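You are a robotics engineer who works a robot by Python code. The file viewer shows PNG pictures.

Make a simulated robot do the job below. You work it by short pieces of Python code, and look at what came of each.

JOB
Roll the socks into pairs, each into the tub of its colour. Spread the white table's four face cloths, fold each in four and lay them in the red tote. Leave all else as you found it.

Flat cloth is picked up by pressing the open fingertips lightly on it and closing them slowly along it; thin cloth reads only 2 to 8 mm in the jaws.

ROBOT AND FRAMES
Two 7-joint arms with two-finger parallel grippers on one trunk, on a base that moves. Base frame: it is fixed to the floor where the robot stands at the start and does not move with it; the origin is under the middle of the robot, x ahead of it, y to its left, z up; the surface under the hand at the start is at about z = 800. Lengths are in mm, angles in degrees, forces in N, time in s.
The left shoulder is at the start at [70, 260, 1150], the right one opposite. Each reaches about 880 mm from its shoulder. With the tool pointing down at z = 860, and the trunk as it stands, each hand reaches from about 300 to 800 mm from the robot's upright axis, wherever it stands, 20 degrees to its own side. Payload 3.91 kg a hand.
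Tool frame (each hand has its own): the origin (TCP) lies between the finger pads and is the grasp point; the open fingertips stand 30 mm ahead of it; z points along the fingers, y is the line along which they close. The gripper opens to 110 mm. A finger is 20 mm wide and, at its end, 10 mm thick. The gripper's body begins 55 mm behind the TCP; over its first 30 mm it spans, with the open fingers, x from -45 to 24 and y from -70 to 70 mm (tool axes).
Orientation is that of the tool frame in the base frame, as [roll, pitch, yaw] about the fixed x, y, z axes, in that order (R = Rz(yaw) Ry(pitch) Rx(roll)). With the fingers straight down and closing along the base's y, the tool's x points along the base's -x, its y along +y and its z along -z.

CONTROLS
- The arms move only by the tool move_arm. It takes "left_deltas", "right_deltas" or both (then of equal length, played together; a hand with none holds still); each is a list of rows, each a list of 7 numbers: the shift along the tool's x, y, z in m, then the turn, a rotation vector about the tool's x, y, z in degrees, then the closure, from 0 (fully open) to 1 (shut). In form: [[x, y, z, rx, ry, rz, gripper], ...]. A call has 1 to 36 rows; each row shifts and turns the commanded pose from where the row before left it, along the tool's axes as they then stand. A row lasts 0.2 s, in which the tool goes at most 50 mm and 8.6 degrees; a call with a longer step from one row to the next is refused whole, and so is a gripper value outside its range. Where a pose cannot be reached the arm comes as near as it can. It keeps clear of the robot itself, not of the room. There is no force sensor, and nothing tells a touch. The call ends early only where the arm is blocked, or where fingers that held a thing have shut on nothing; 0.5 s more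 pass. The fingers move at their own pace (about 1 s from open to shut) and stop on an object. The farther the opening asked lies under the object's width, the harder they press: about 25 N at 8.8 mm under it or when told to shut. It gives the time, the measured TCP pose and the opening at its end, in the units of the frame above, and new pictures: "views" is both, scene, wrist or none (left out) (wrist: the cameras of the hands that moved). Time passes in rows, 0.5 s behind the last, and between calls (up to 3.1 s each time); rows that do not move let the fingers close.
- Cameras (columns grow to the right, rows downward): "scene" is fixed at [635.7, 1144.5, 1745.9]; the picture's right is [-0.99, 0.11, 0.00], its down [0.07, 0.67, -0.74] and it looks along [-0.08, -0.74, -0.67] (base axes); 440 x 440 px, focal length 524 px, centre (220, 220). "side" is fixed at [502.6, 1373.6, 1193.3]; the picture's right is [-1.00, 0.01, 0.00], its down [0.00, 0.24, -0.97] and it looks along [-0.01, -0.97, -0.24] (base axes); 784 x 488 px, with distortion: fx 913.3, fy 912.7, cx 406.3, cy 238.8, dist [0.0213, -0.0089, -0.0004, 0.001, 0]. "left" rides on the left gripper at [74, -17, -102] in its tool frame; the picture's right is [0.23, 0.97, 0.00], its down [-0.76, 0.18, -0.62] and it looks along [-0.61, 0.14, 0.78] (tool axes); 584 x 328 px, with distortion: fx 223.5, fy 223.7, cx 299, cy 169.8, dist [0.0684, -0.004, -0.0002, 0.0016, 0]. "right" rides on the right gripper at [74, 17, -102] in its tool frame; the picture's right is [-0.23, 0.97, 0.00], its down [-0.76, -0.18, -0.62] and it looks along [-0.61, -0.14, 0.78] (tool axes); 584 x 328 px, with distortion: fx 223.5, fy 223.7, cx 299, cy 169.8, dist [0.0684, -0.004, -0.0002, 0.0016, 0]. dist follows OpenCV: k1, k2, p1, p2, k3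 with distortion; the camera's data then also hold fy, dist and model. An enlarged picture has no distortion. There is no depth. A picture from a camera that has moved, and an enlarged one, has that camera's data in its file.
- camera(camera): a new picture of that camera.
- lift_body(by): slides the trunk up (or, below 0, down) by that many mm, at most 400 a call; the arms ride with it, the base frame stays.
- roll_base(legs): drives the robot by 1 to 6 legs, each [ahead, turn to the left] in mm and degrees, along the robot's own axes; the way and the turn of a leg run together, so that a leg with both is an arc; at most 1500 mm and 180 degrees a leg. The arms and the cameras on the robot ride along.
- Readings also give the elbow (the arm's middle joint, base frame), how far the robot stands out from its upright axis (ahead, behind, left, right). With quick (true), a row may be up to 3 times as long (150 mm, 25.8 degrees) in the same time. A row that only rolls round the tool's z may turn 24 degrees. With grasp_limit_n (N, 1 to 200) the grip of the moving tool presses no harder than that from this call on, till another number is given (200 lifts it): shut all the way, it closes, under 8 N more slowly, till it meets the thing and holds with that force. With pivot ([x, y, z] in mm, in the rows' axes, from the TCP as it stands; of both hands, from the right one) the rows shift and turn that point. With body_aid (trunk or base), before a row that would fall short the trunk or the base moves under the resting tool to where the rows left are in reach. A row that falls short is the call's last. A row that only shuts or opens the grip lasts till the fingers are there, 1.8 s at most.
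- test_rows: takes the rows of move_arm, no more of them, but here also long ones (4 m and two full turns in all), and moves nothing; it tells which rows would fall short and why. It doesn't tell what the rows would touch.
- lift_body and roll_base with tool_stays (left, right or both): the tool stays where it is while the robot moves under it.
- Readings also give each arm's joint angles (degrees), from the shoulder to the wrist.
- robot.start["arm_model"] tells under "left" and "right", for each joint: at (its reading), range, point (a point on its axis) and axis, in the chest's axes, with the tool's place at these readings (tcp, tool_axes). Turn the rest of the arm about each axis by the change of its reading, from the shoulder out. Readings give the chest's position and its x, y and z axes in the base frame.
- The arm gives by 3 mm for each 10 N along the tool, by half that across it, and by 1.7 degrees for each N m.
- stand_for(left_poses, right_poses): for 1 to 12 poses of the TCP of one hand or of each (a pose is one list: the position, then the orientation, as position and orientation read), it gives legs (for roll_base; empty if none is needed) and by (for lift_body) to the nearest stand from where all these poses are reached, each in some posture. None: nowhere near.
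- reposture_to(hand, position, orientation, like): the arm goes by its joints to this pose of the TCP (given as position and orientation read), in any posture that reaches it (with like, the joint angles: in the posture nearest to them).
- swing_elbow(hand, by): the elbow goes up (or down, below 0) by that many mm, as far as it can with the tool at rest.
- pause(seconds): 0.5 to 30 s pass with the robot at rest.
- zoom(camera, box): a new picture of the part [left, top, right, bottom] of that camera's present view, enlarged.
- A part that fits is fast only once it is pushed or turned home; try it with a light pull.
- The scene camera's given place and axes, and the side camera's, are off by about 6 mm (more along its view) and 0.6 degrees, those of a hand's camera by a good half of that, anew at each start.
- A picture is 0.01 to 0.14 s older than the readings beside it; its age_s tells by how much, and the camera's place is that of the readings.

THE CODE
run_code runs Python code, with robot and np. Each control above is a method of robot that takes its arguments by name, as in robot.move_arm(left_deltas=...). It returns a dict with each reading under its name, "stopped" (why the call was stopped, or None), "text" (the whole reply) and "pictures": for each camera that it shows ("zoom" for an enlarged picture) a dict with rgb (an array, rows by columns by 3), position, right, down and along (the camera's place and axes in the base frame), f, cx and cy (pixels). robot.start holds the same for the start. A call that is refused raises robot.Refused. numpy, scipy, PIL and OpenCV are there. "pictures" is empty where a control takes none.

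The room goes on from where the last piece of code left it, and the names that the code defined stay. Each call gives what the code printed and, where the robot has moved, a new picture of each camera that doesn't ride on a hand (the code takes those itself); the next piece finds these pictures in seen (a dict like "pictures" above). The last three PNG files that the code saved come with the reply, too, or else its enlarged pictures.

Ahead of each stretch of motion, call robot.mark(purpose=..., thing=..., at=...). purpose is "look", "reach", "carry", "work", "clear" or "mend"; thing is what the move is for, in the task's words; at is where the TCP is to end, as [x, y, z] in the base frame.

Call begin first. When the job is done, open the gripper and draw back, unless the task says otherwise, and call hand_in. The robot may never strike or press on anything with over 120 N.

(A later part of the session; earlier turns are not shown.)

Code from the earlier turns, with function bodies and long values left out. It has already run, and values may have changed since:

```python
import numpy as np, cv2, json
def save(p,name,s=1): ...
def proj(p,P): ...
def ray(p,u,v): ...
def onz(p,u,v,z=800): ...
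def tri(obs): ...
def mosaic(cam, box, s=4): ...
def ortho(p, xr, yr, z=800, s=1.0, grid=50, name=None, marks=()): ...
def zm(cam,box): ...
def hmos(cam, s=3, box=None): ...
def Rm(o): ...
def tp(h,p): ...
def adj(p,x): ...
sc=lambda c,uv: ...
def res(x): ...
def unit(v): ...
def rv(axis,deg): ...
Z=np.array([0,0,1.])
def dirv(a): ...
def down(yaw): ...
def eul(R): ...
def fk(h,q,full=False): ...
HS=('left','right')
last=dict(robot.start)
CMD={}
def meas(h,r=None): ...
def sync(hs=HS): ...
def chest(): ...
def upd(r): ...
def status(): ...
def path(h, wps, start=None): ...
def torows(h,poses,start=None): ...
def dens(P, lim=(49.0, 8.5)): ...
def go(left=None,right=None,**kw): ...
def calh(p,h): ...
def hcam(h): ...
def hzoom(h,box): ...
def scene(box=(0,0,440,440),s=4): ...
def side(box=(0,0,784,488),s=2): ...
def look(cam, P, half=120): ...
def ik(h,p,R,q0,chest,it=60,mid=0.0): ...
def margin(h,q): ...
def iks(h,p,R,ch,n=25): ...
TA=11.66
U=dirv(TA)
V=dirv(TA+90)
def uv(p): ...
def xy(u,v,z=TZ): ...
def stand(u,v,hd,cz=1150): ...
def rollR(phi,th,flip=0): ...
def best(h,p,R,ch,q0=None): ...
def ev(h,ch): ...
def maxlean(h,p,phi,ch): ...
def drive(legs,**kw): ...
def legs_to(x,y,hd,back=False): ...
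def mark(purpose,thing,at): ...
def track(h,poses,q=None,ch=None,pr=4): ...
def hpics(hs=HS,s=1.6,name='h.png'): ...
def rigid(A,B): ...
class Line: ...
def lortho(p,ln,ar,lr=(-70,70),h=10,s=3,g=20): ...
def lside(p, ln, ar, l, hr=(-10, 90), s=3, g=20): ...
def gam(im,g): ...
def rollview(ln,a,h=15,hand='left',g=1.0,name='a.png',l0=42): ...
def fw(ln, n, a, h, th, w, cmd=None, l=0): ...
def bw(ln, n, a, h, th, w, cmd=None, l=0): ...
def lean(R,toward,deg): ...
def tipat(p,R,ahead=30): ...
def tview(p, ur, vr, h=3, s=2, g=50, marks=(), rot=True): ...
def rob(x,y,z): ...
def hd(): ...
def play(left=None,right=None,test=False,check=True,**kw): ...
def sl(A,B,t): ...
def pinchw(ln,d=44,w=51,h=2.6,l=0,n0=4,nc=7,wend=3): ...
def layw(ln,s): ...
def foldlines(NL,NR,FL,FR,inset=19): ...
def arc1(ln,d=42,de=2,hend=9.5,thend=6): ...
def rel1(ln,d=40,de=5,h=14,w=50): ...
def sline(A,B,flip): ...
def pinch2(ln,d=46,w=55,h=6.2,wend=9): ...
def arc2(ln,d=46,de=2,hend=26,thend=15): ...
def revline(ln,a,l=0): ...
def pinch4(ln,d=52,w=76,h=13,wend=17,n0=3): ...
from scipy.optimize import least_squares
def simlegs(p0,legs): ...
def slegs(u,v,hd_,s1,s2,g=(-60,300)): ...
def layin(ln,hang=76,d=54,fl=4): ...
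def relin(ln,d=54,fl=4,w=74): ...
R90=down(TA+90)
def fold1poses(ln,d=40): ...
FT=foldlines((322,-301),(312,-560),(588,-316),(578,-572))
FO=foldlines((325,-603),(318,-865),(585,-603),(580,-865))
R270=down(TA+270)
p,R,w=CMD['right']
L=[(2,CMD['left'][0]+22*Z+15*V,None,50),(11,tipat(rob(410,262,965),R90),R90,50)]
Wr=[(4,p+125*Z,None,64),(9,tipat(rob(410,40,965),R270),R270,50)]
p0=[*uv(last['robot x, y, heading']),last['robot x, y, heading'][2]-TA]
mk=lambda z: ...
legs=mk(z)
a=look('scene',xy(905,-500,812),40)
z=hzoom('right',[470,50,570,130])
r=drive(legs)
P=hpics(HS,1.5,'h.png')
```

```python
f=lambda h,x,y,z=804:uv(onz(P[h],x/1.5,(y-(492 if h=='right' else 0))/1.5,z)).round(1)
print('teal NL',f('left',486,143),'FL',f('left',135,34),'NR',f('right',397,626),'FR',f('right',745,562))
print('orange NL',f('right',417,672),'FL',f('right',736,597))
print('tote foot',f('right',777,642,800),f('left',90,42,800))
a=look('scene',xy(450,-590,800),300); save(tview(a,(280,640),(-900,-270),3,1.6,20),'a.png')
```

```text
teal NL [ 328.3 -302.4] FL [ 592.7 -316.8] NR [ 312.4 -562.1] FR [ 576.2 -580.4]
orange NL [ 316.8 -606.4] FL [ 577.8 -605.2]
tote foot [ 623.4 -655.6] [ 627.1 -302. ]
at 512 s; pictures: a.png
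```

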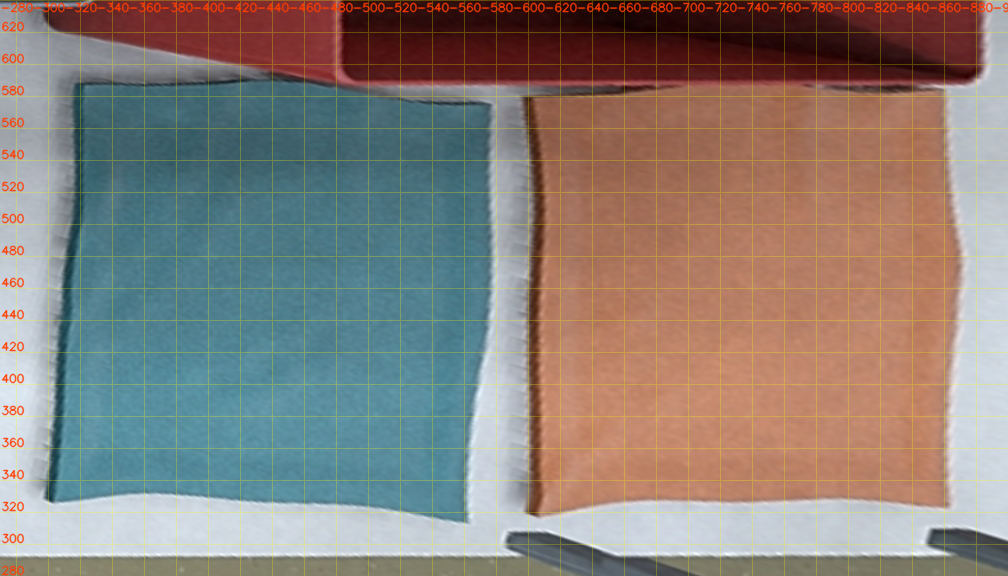

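```python
F1=foldlines((328,-302),(314,-561.5),(589,-317),(575,-578),inset=20)
W={h:[fw(F1[h],6,40,30,-3,48)]+pinchw(F1[h],40,48,n0=3,nc=8) for h in HS}
mark('reach','teal face cloth',W['left'][-1][1])
go(W['left'],W['right']); status()
b=look('side',xy(350,-400,820),70); save(gam(b['rgb'],.8),'c.png')
assert all(2<last[h+'_gripper_width']<12 for h in HS)
W={h:arc1(F1[h],40,de=0,hend=15,thend=0) for h in HS}
mark('work','teal face cloth: first fold',W['left'][-1][1])
go(W['left'],W['right']); status()
b=look('side',xy(540,-330,850),90); save(gam(b['rgb'],.8),'b.png'); P=hpics(HS,1.5,'h.png')
save(np.hstack([tview(P['left'],(420,640),(-410,-280),3,3,20),tview(P['right'],(420,640),(-610,-480),3,3,20)]),'a.png')
```

```text
left [ 421.  -241.4  833.3] err [0.8 2.7 1. ] rot err 0.2 w 6.3 q [103, 39, -124, 131, -63, -15, -97]
right [ 452.8 -461.5  832.2] err [-0.2  0.2 -0.1] rot err 0.5 w 4.9 q [105, -15, -120, 105, -57, 1, -58]
t 516.1 base [73.8, -588.7, 11.5] chest z 1151.1 stopped None
left [ 605.7 -214.8  845.9] err [1.4 2.2 0.9] rot err 0.3 w 6.3 q [102, 24, -125, 82, -62, 15, -125]
right [ 637.8 -435.3  843.9] err [ 0.4  0.4 -1.1] rot err 0.4 w 4.5 q [98, -16, -125, 56, -63, 26, -101]
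t 519.1 base [73.8, -588.7, 11.5] chest z 1151.6 stopped None
at 519 s; pictures: scene, side, b.png, h.png, a.png
```

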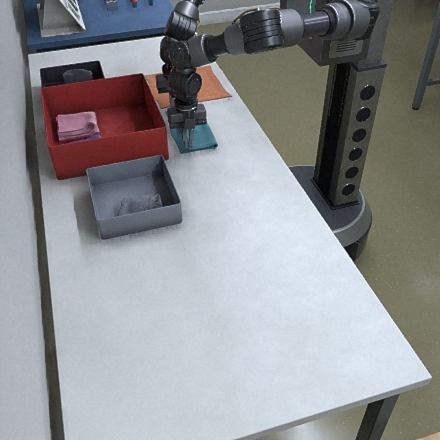

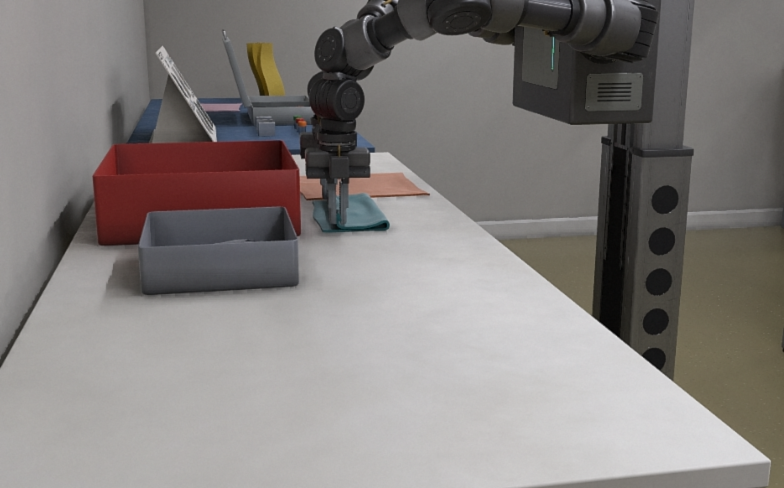

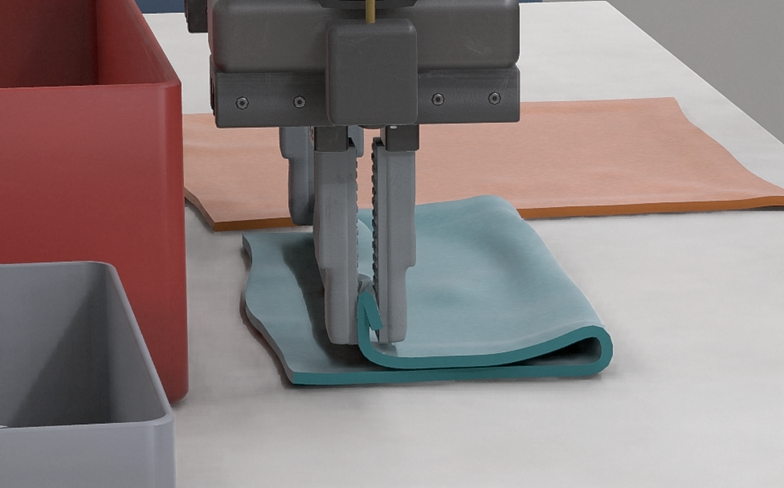

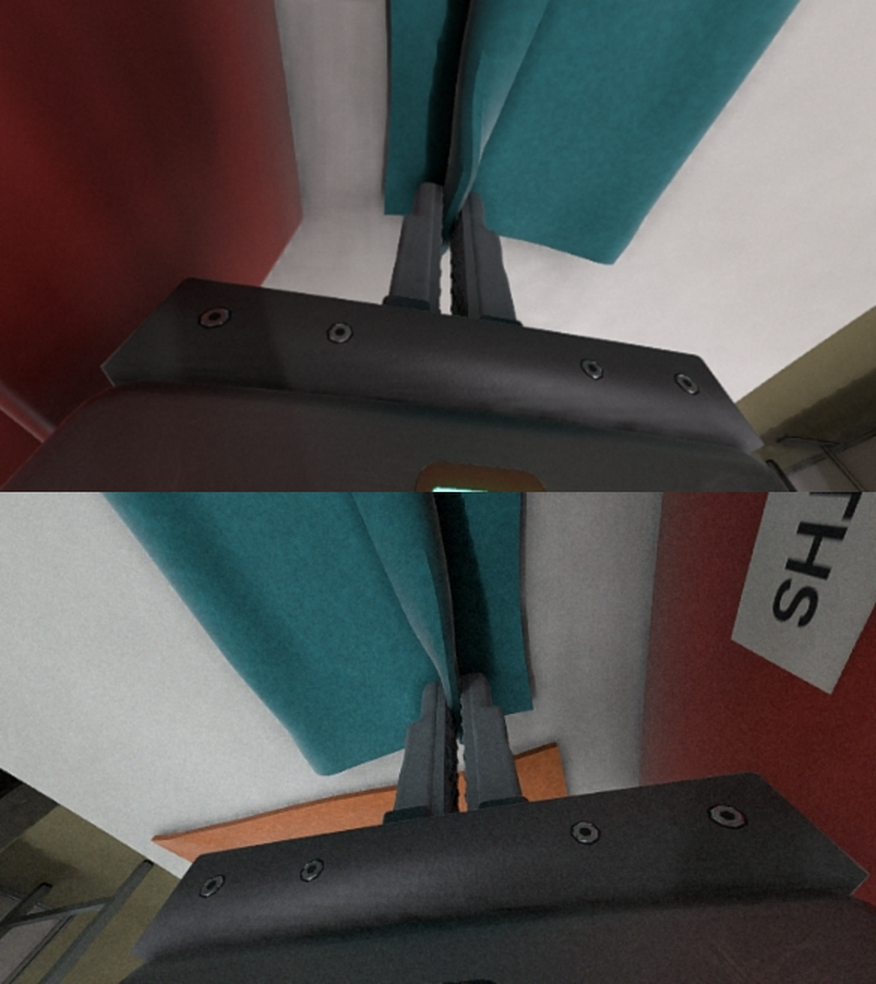

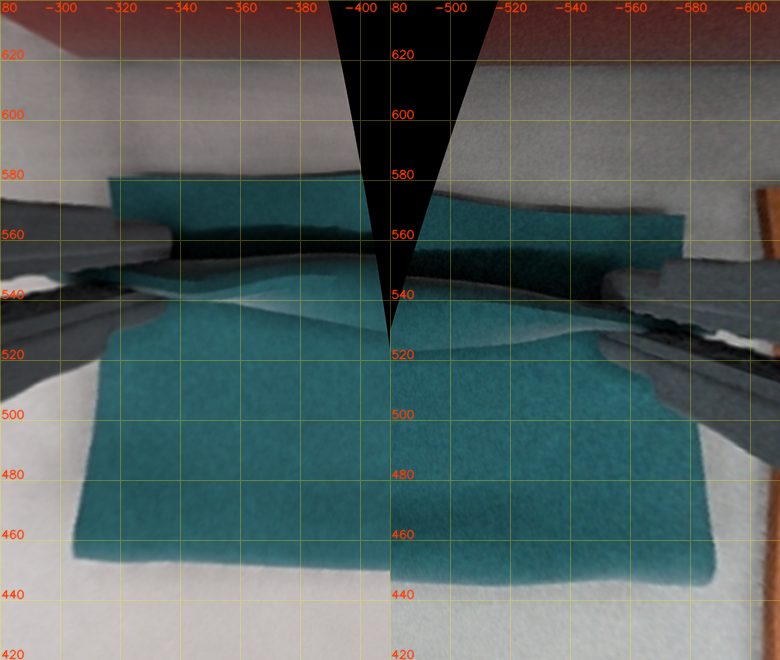

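```python
def rel1t(ln,d=40,de=-6,h=15,w=48):
    a=ln.L-d+de
    return [ln.wp(2,a,h+1,-5,0),bw(ln,5,a-2,h,-12,w),bw(ln,1,a-2,h,-12,w)]
W={h:rel1t(F1[h]) for h in HS}
mark('work','teal face cloth: first fold',W['left'][-1][1])
go(W['left'],W['right']); status()
b=look('side',xy(540,-330,850),90); save(gam(b['rgb'],.8),'b.png'); P=hpics(HS,1.5,'h.png')
save(np.hstack([tview(P['left'],(420,640),(-410,-280),5,3,20),tview(P['right'],(420,640),(-610,-480),5,3,20)]),'a.png')
```

```text
left [ 615.6 -213.8  850.5] err [2.1 1.9 1.2] rot err 0.2 w 47.9 q [103, 29, -123, 91, -56, 1, -121]
right [ 647.8 -434.5  848.4] err [ 1.3 -0.1 -0.9] rot err 0.6 w 47.9 q [100, -13, -123, 67, -60, 10, -93]
t 521.0 base [73.8, -588.7, 11.5] chest z 1151.6 stopped None
at 521 s; pictures: scene, side, b.png, h.png, a.png
```

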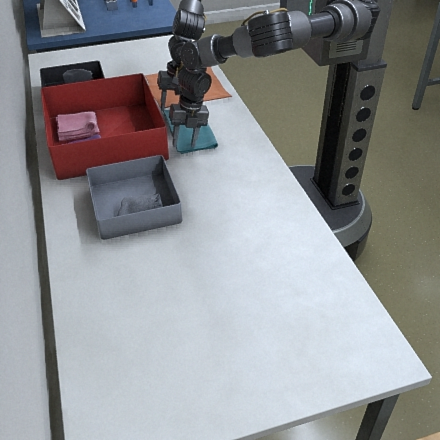

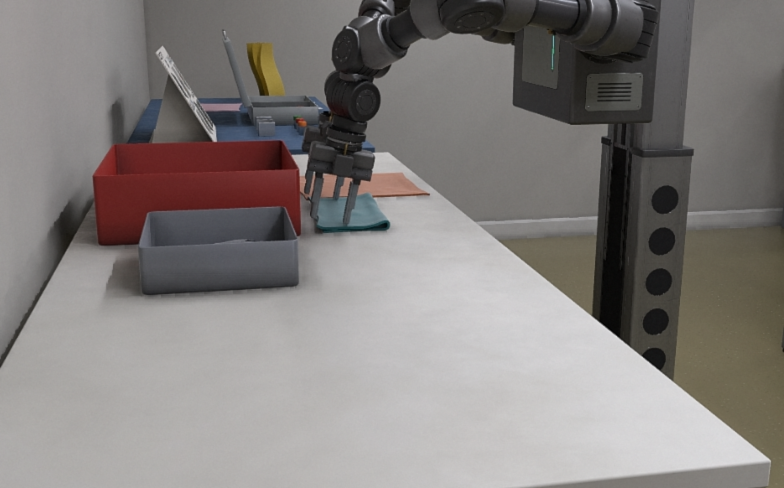

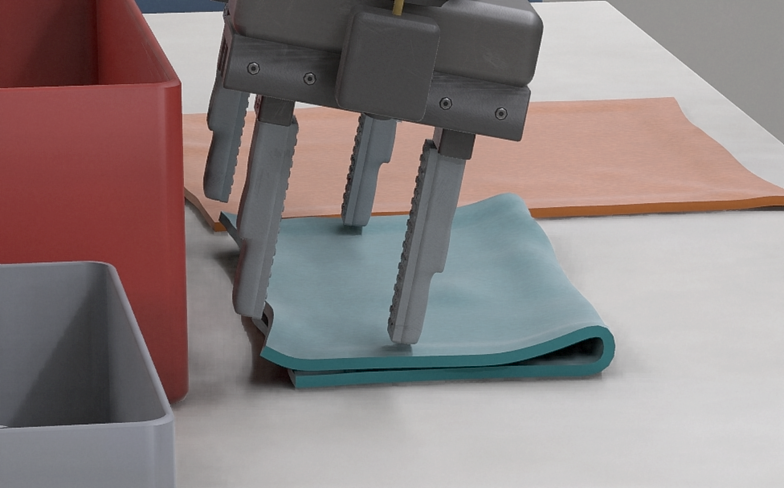

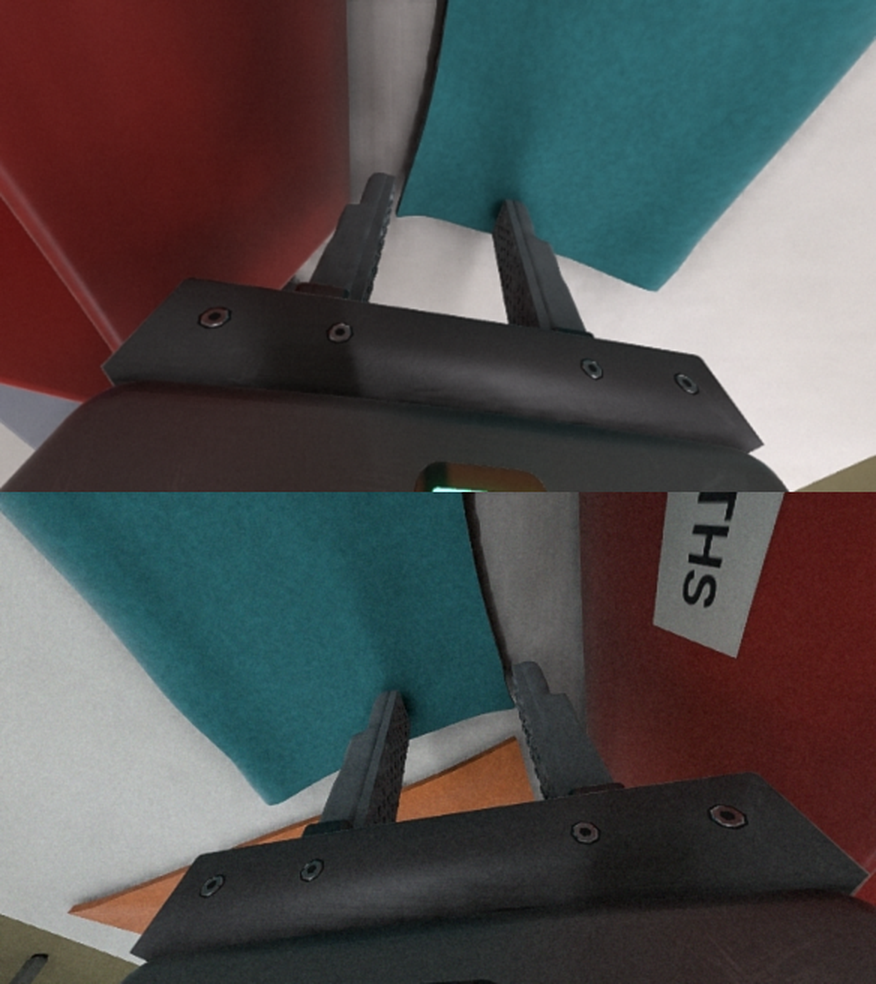

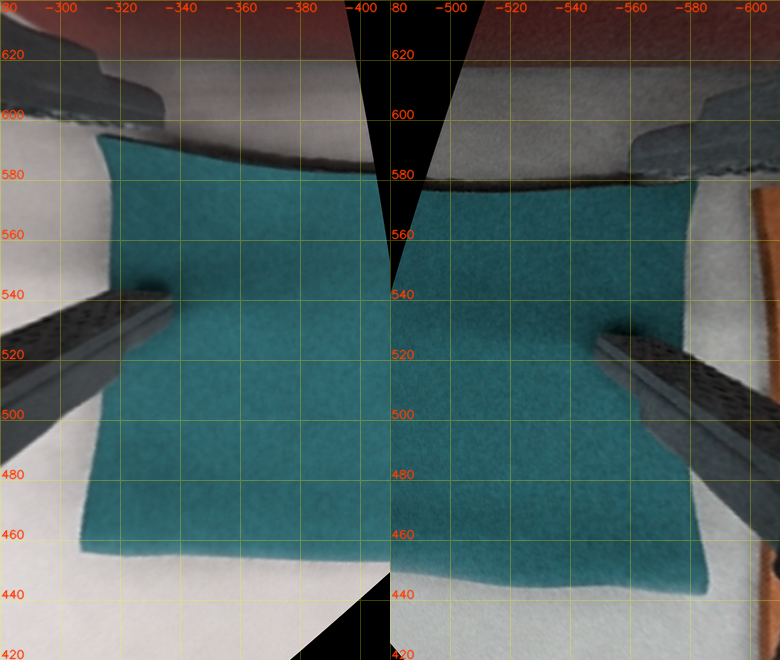

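```python
F1=foldlines((318,-605),(323,-863),(579,-603),(585,-862),inset=20)
W={h:[(3,CMD[h][0]+42*Z-18*U,None,48),fw(F1[h],10,40,32,-3,48)] for h in HS}
mark('reach','orange face cloth',W['left'][-1][1])
go(W['left'],W['right']); status()
P=hpics(HS,1.5,'h.png')
save(np.hstack([tview(P['left'],(280,620),(-700,-570),4,2.5,20),tview(P['right'],(280,620),(-900,-770),4,2.5,20)]),'b.png')
a=look('scene',xy(520,-440,800),200); save(gam(tview(a,(400,640),(-620,-270),4,2.4,20),.8),'a.png')
```

```text
left [ 452.7 -542.9  861.2] err [0.4 1.8 0.5] rot err 0.4 w 47.9 q [102, -9, -109, 111, -68, 1, -61]
right [ 501.  -758.1  860.2] err [ 0.5 -0.7 -0.5] rot err 0.4 w 47.9 q [107, 36, -123, 136, -65, -9, -85]
t 524.5 base [73.8, -588.7, 11.5] chest z 1151.4 stopped None
at 524 s; pictures: scene, side, h.png, b.png, a.png
```

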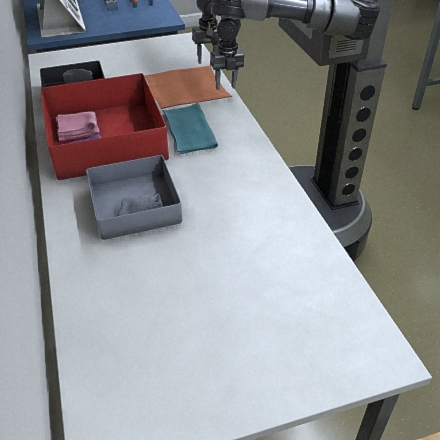

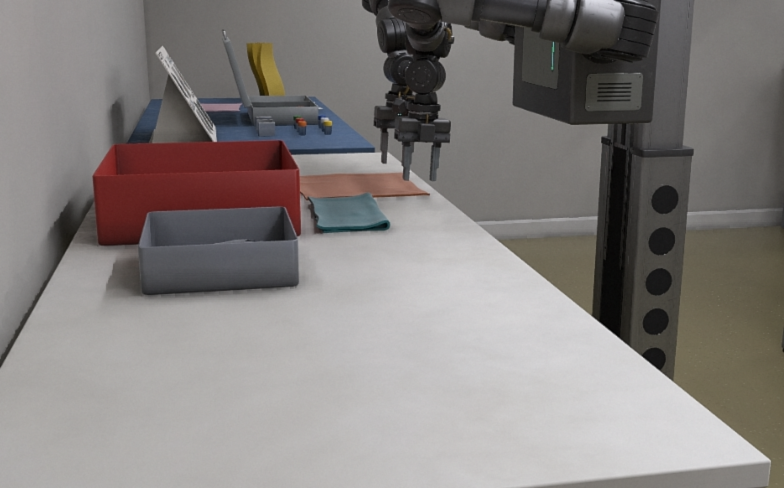

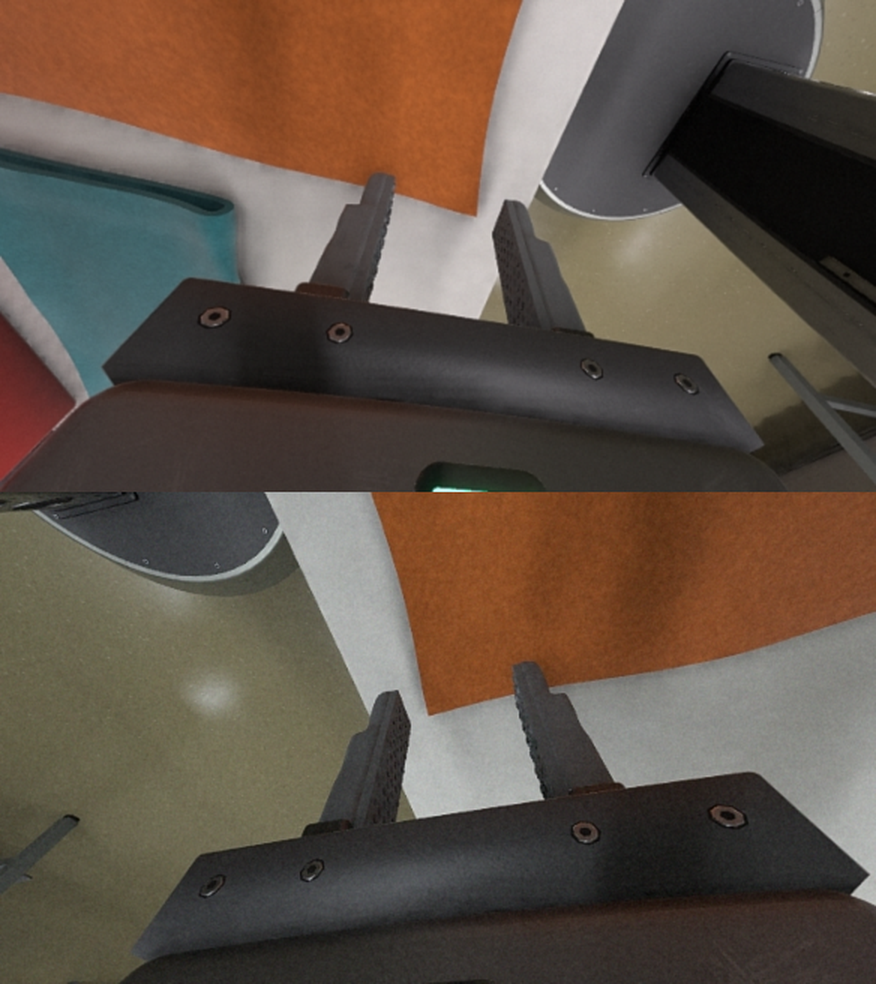

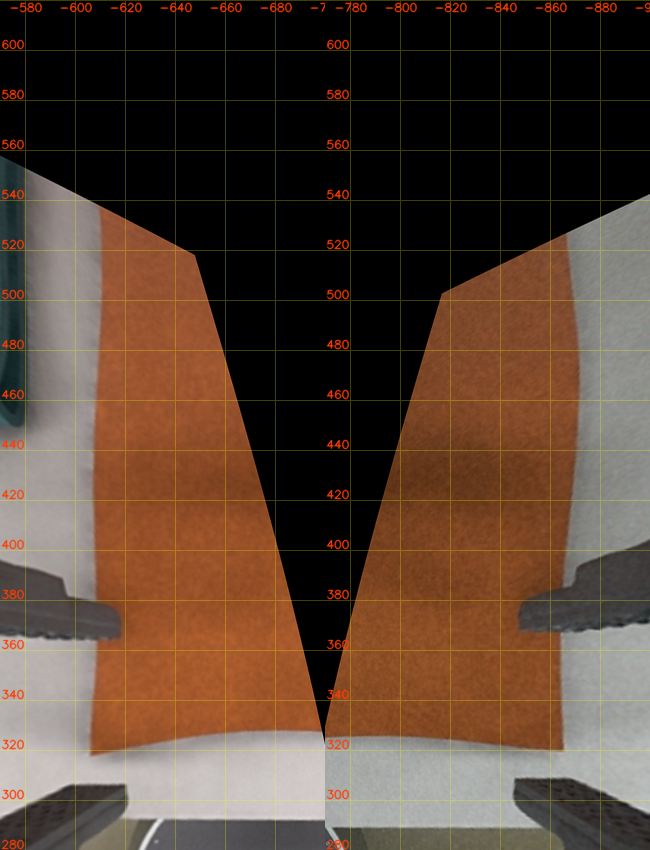

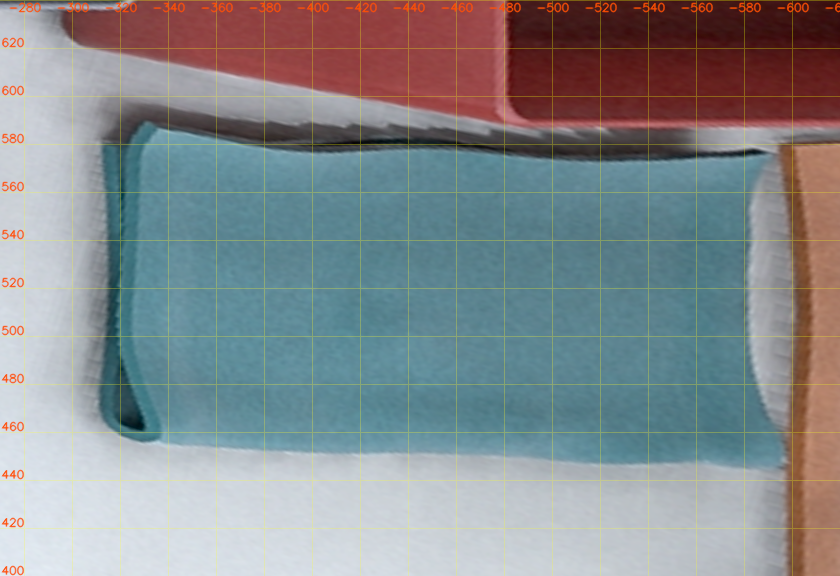

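```python
F1=foldlines((321,-606),(322,-865),(579,-604),(584,-863),inset=20)
W={h:pinchw(F1[h],40,48,n0=3,nc=8) for h in HS}
mark('reach','orange face cloth',W['left'][-1][1])
go(W['left'],W['right']); status()
assert all(2<last[h+'_gripper_width']<12 for h in HS)
W={h:arc1(F1[h],40,de=-7,hend=16,thend=-3) for h in HS}
mark('work','orange face cloth: first fold',W['left'][-1][1])
go(W['left'],W['right']); status()
b=look('side',xy(540,-630,850),90); save(gam(b['rgb'],.8),'b.png'); P=hpics(HS,1.5,'h.png')
save(np.hstack([tview(P['left'],(420,640),(-700,-570),3,3,20),tview(P['right'],(420,640),(-900,-770),3,3,20)]),'a.png')
```

```text
left [ 475.6 -538.7  833.4] err [0.  2.1 1.1] rot err 0.3 w 7.0 q [100, -10, -113, 107, -66, -3, -65]
right [ 521.5 -755.5  832.8] err [ 0.9 -0.4  0.5] rot err 0.3 w 4.9 q [104, 35, -125, 132, -63, -15, -90]
t 527.8 base [73.8, -588.7, 11.5] chest z 1150.4 stopped None
left [ 646.9 -502.6  846.9] err [0.8 1.6 0.9] rot err 0.2 w 7.0 q [99, -12, -122, 64, -62, 20, -100]
right [ 695.7 -717.9  845.9] err [ 1.2 -0.1 -0.1] rot err 0.4 w 4.5 q [103, 26, -124, 89, -60, 9, -118]
t 530.6 base [73.8, -588.7, 11.5] chest z 1152.5 stopped None
at 531 s; pictures: scene, side, b.png, h.png, a.png
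```

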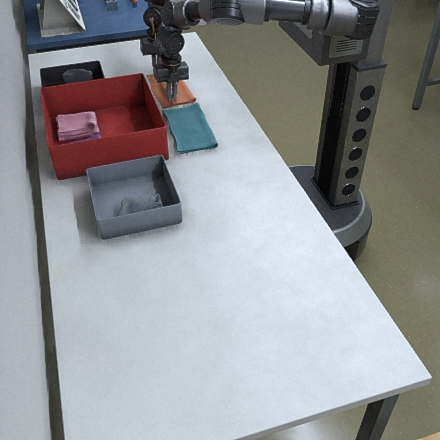

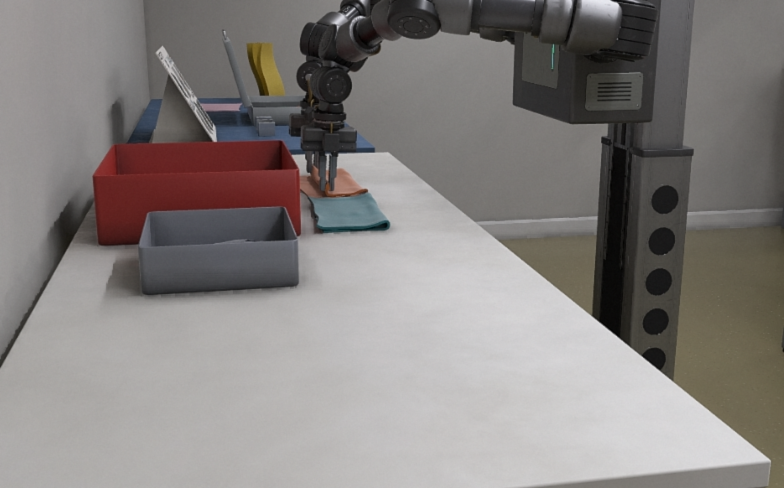

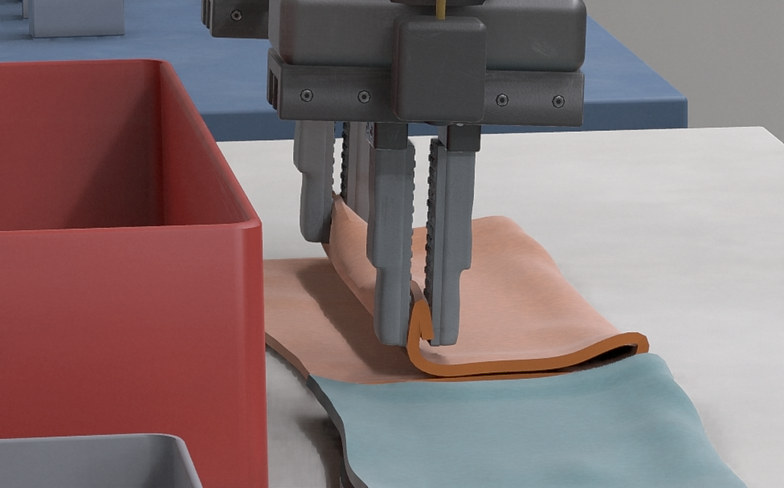

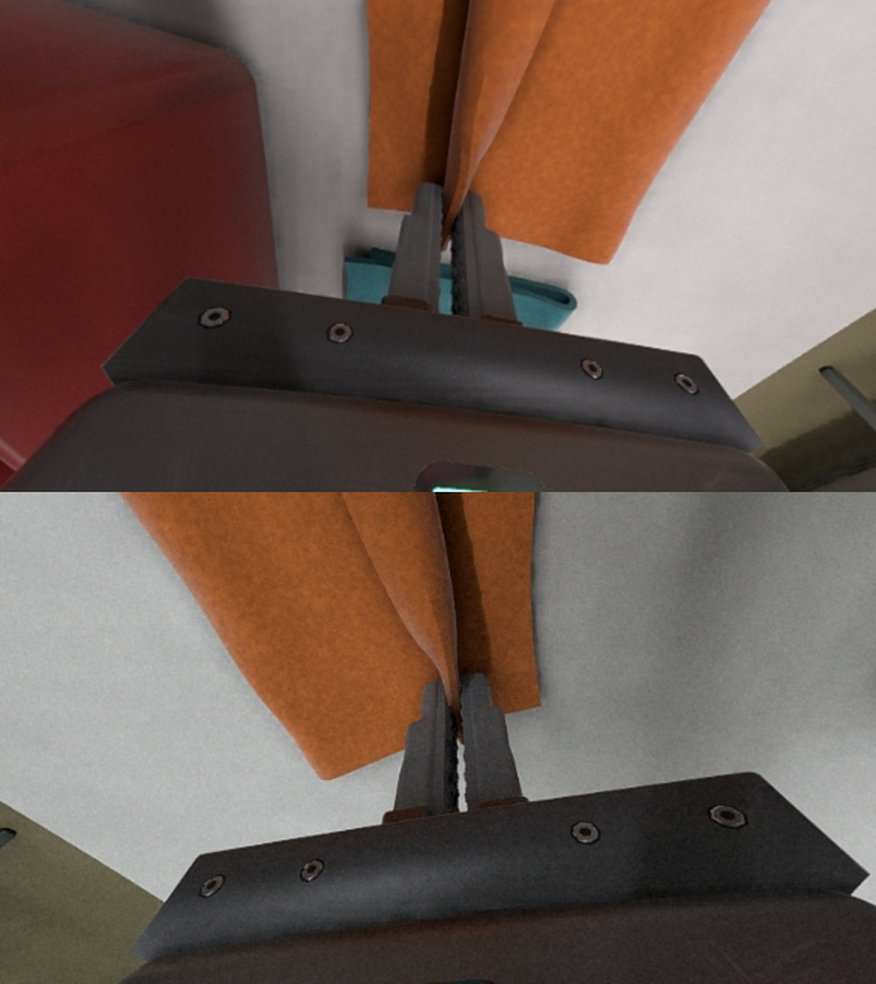

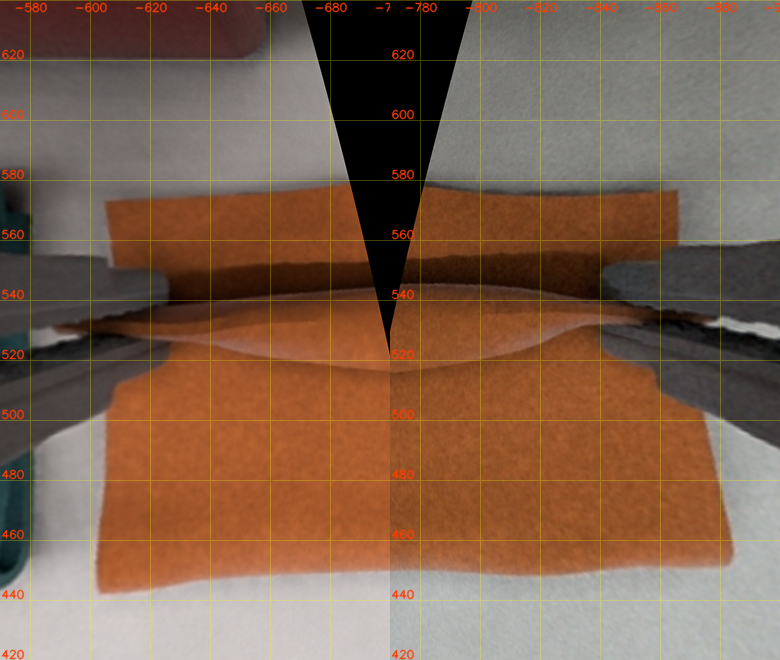

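```python
W={h:rel1t(F1[h],de=-7)[1:] for h in HS}
go(W['left'],W['right']); status()
b=look('side',xy(540,-630,850),90); save(gam(b['rgb'],.8),'b.png'); P=hpics(HS,1.5,'h.png')
save(np.hstack([tview(P['left'],(420,640),(-700,-570),5,3,20),tview(P['right'],(420,640),(-900,-770),5,3,20)]),'a.png')
```

```text
left [ 662.9 -498.9  850.8] err [0.4 1.8 1.5] rot err 0.2 w 47.6 q [100, -11, -122, 69, -60, 10, -97]
right [ 711.8 -714.3  849. ] err [ 0.9  0.  -0.3] rot err 0.2 w 47.9 q [104, 27, -125, 93, -56, 0, -116]
t 532.1 base [73.8, -588.7, 11.5] chest z 1150.7 stopped None
at 532 s; pictures: scene, side, b.png, h.png, a.png
```

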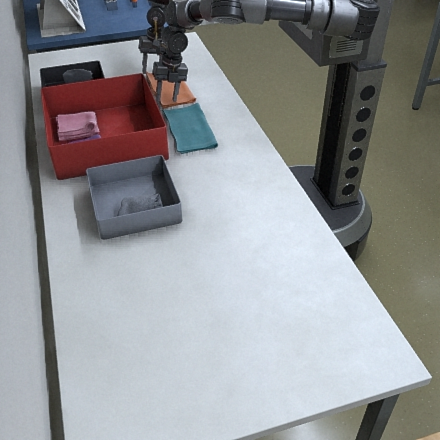

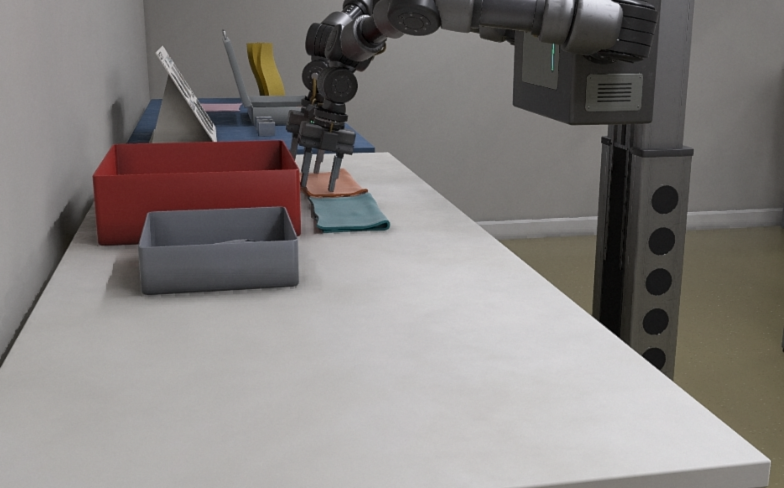

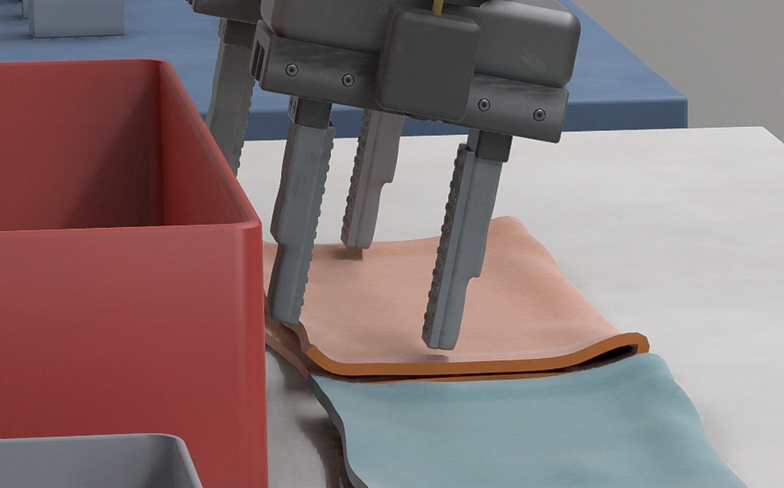

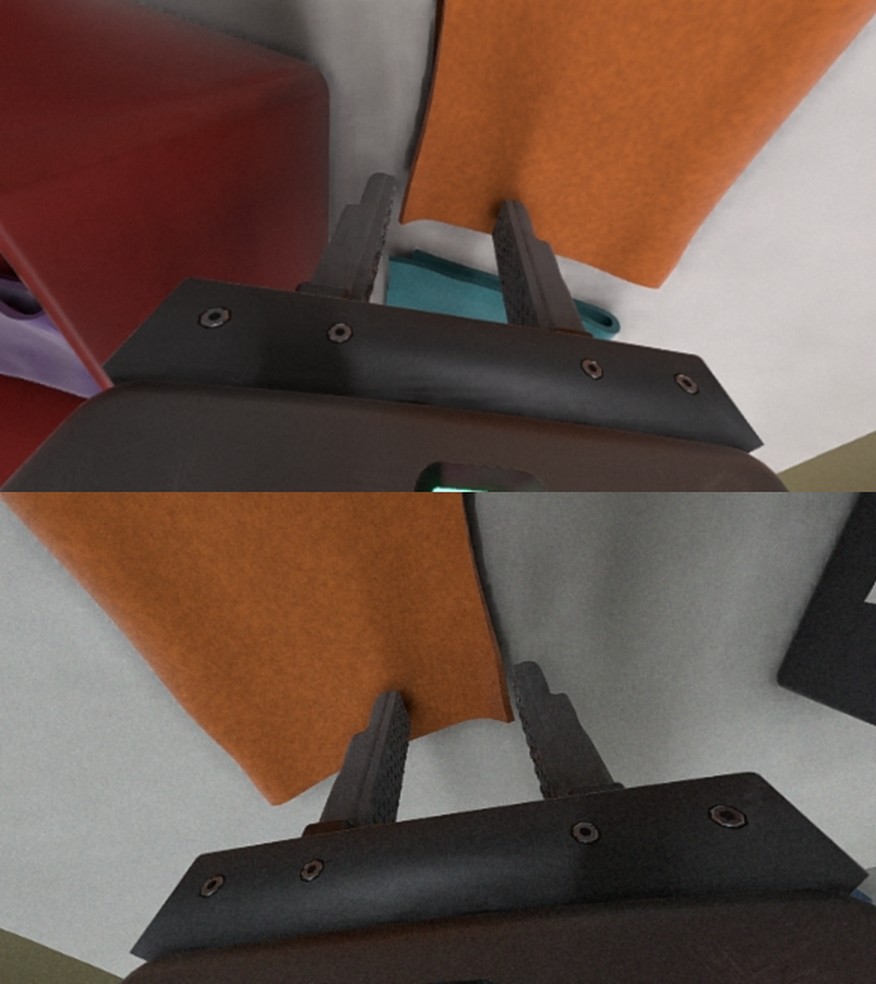

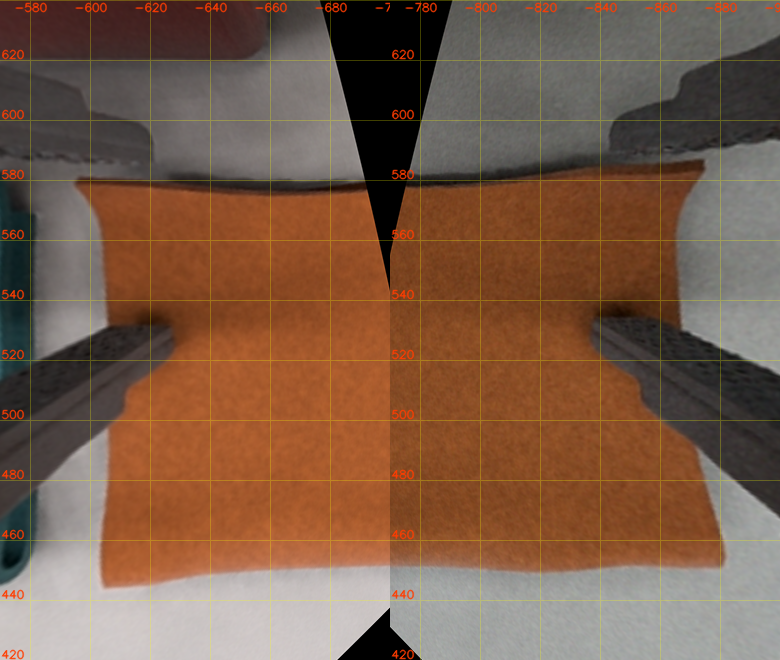

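```python
F2={'left':sline((520,-316),(510,-579),180),'right':sline((517,-868),(512,-607),0)}
W={}
for h in HS:
    p,R,w=CMD[h]; e=fw(F2[h],12,46,50,-5.5,56)
    W[h]=[(3,p+45*Z-14*U,sl(R,e[2],.08),52),e]
mark('reach','teal and orange face cloths',W['left'][-1][1])
go(W['left'],W['right']); status()
P=hpics(HS,1.5,'h.png')
save(np.hstack([gam(tview(P['left'],(420,620),(-450,-280),5,3,20),.8),tview(P['right'],(420,620),(-910,-740),5,3,20)]),'a.png')
```

```text
left [ 576.9 -218.3  878.7] err [1.3 1.1 1.5] rot err 0.4 w 54.6 q [99, 34, -108, 90, -72, 10, -35]
right [ 678.9 -731.   877. ] err [ 0.5 -0.3 -0.2] rot err 0.4 w 55.6 q [100, 33, -111, 91, -70, 11, -33]
t 535.4 base [73.8, -588.7, 11.5] chest z 1151.3 stopped None
at 535 s; pictures: scene, side, h.png, a.png
```

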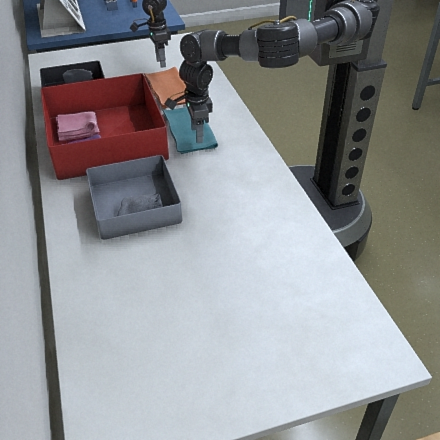

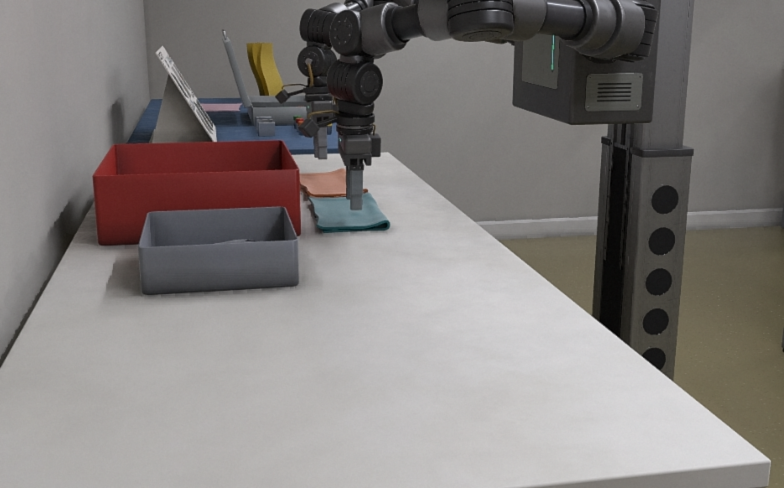

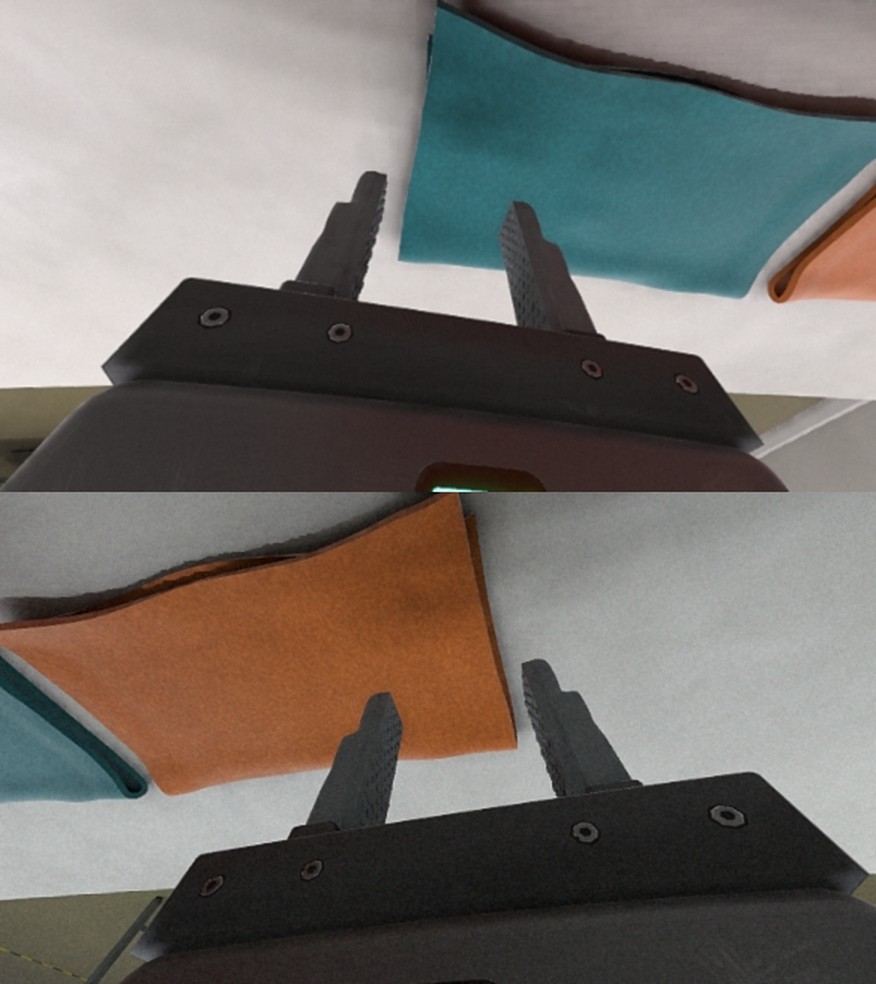

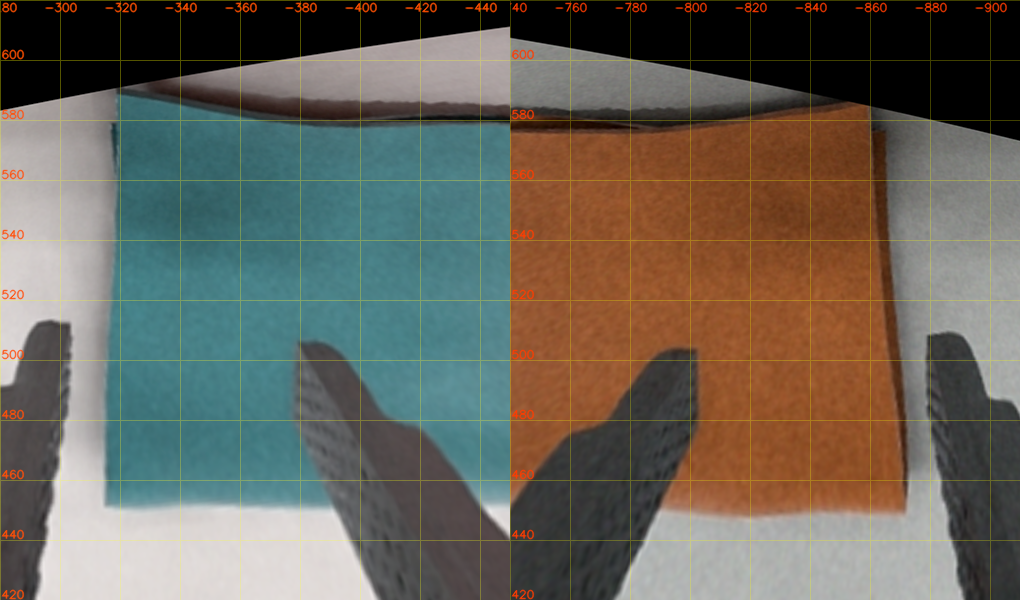

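```python
F2={'left':sline((519,-317),(510,-579),180),'right':sline((516,-868),(512,-607),0)}
W={h:pinch2(F2[h])+[F2[h].wp(3,55,34,-8,0)] for h in HS}
mark('reach','teal and orange face cloths',W['left'][-2][1])
go(W['left'],W['right']); status()
P=hpics(HS,1.5,'h.png')
save(np.hstack([gam(tview(P['left'],(420,620),(-650,-480),4,3,20),.8),tview(P['right'],(420,620),(-710,-540),4,3,20)]),'a.png')
b=look('side',F2['left'].pt(40,35),70); save(gam(b['rgb'],.8),'b.png')
```

```text
left [ 581.9 -253.8  865.5] err [1.  1.9 1.8] rot err 0.4 w 7.7 q [97, 31, -107, 90, -69, 10, -32]
right [ 670.6 -696.1  863.5] err [ 0.9  0.1 -0.2] rot err 0.3 w 7.7 q [98, 31, -110, 91, -67, 10, -30]
t 540.5 base [73.8, -588.7, 11.5] chest z 1151.7 stopped None
at 541 s; pictures: scene, side, h.png, a.png, b.png
```

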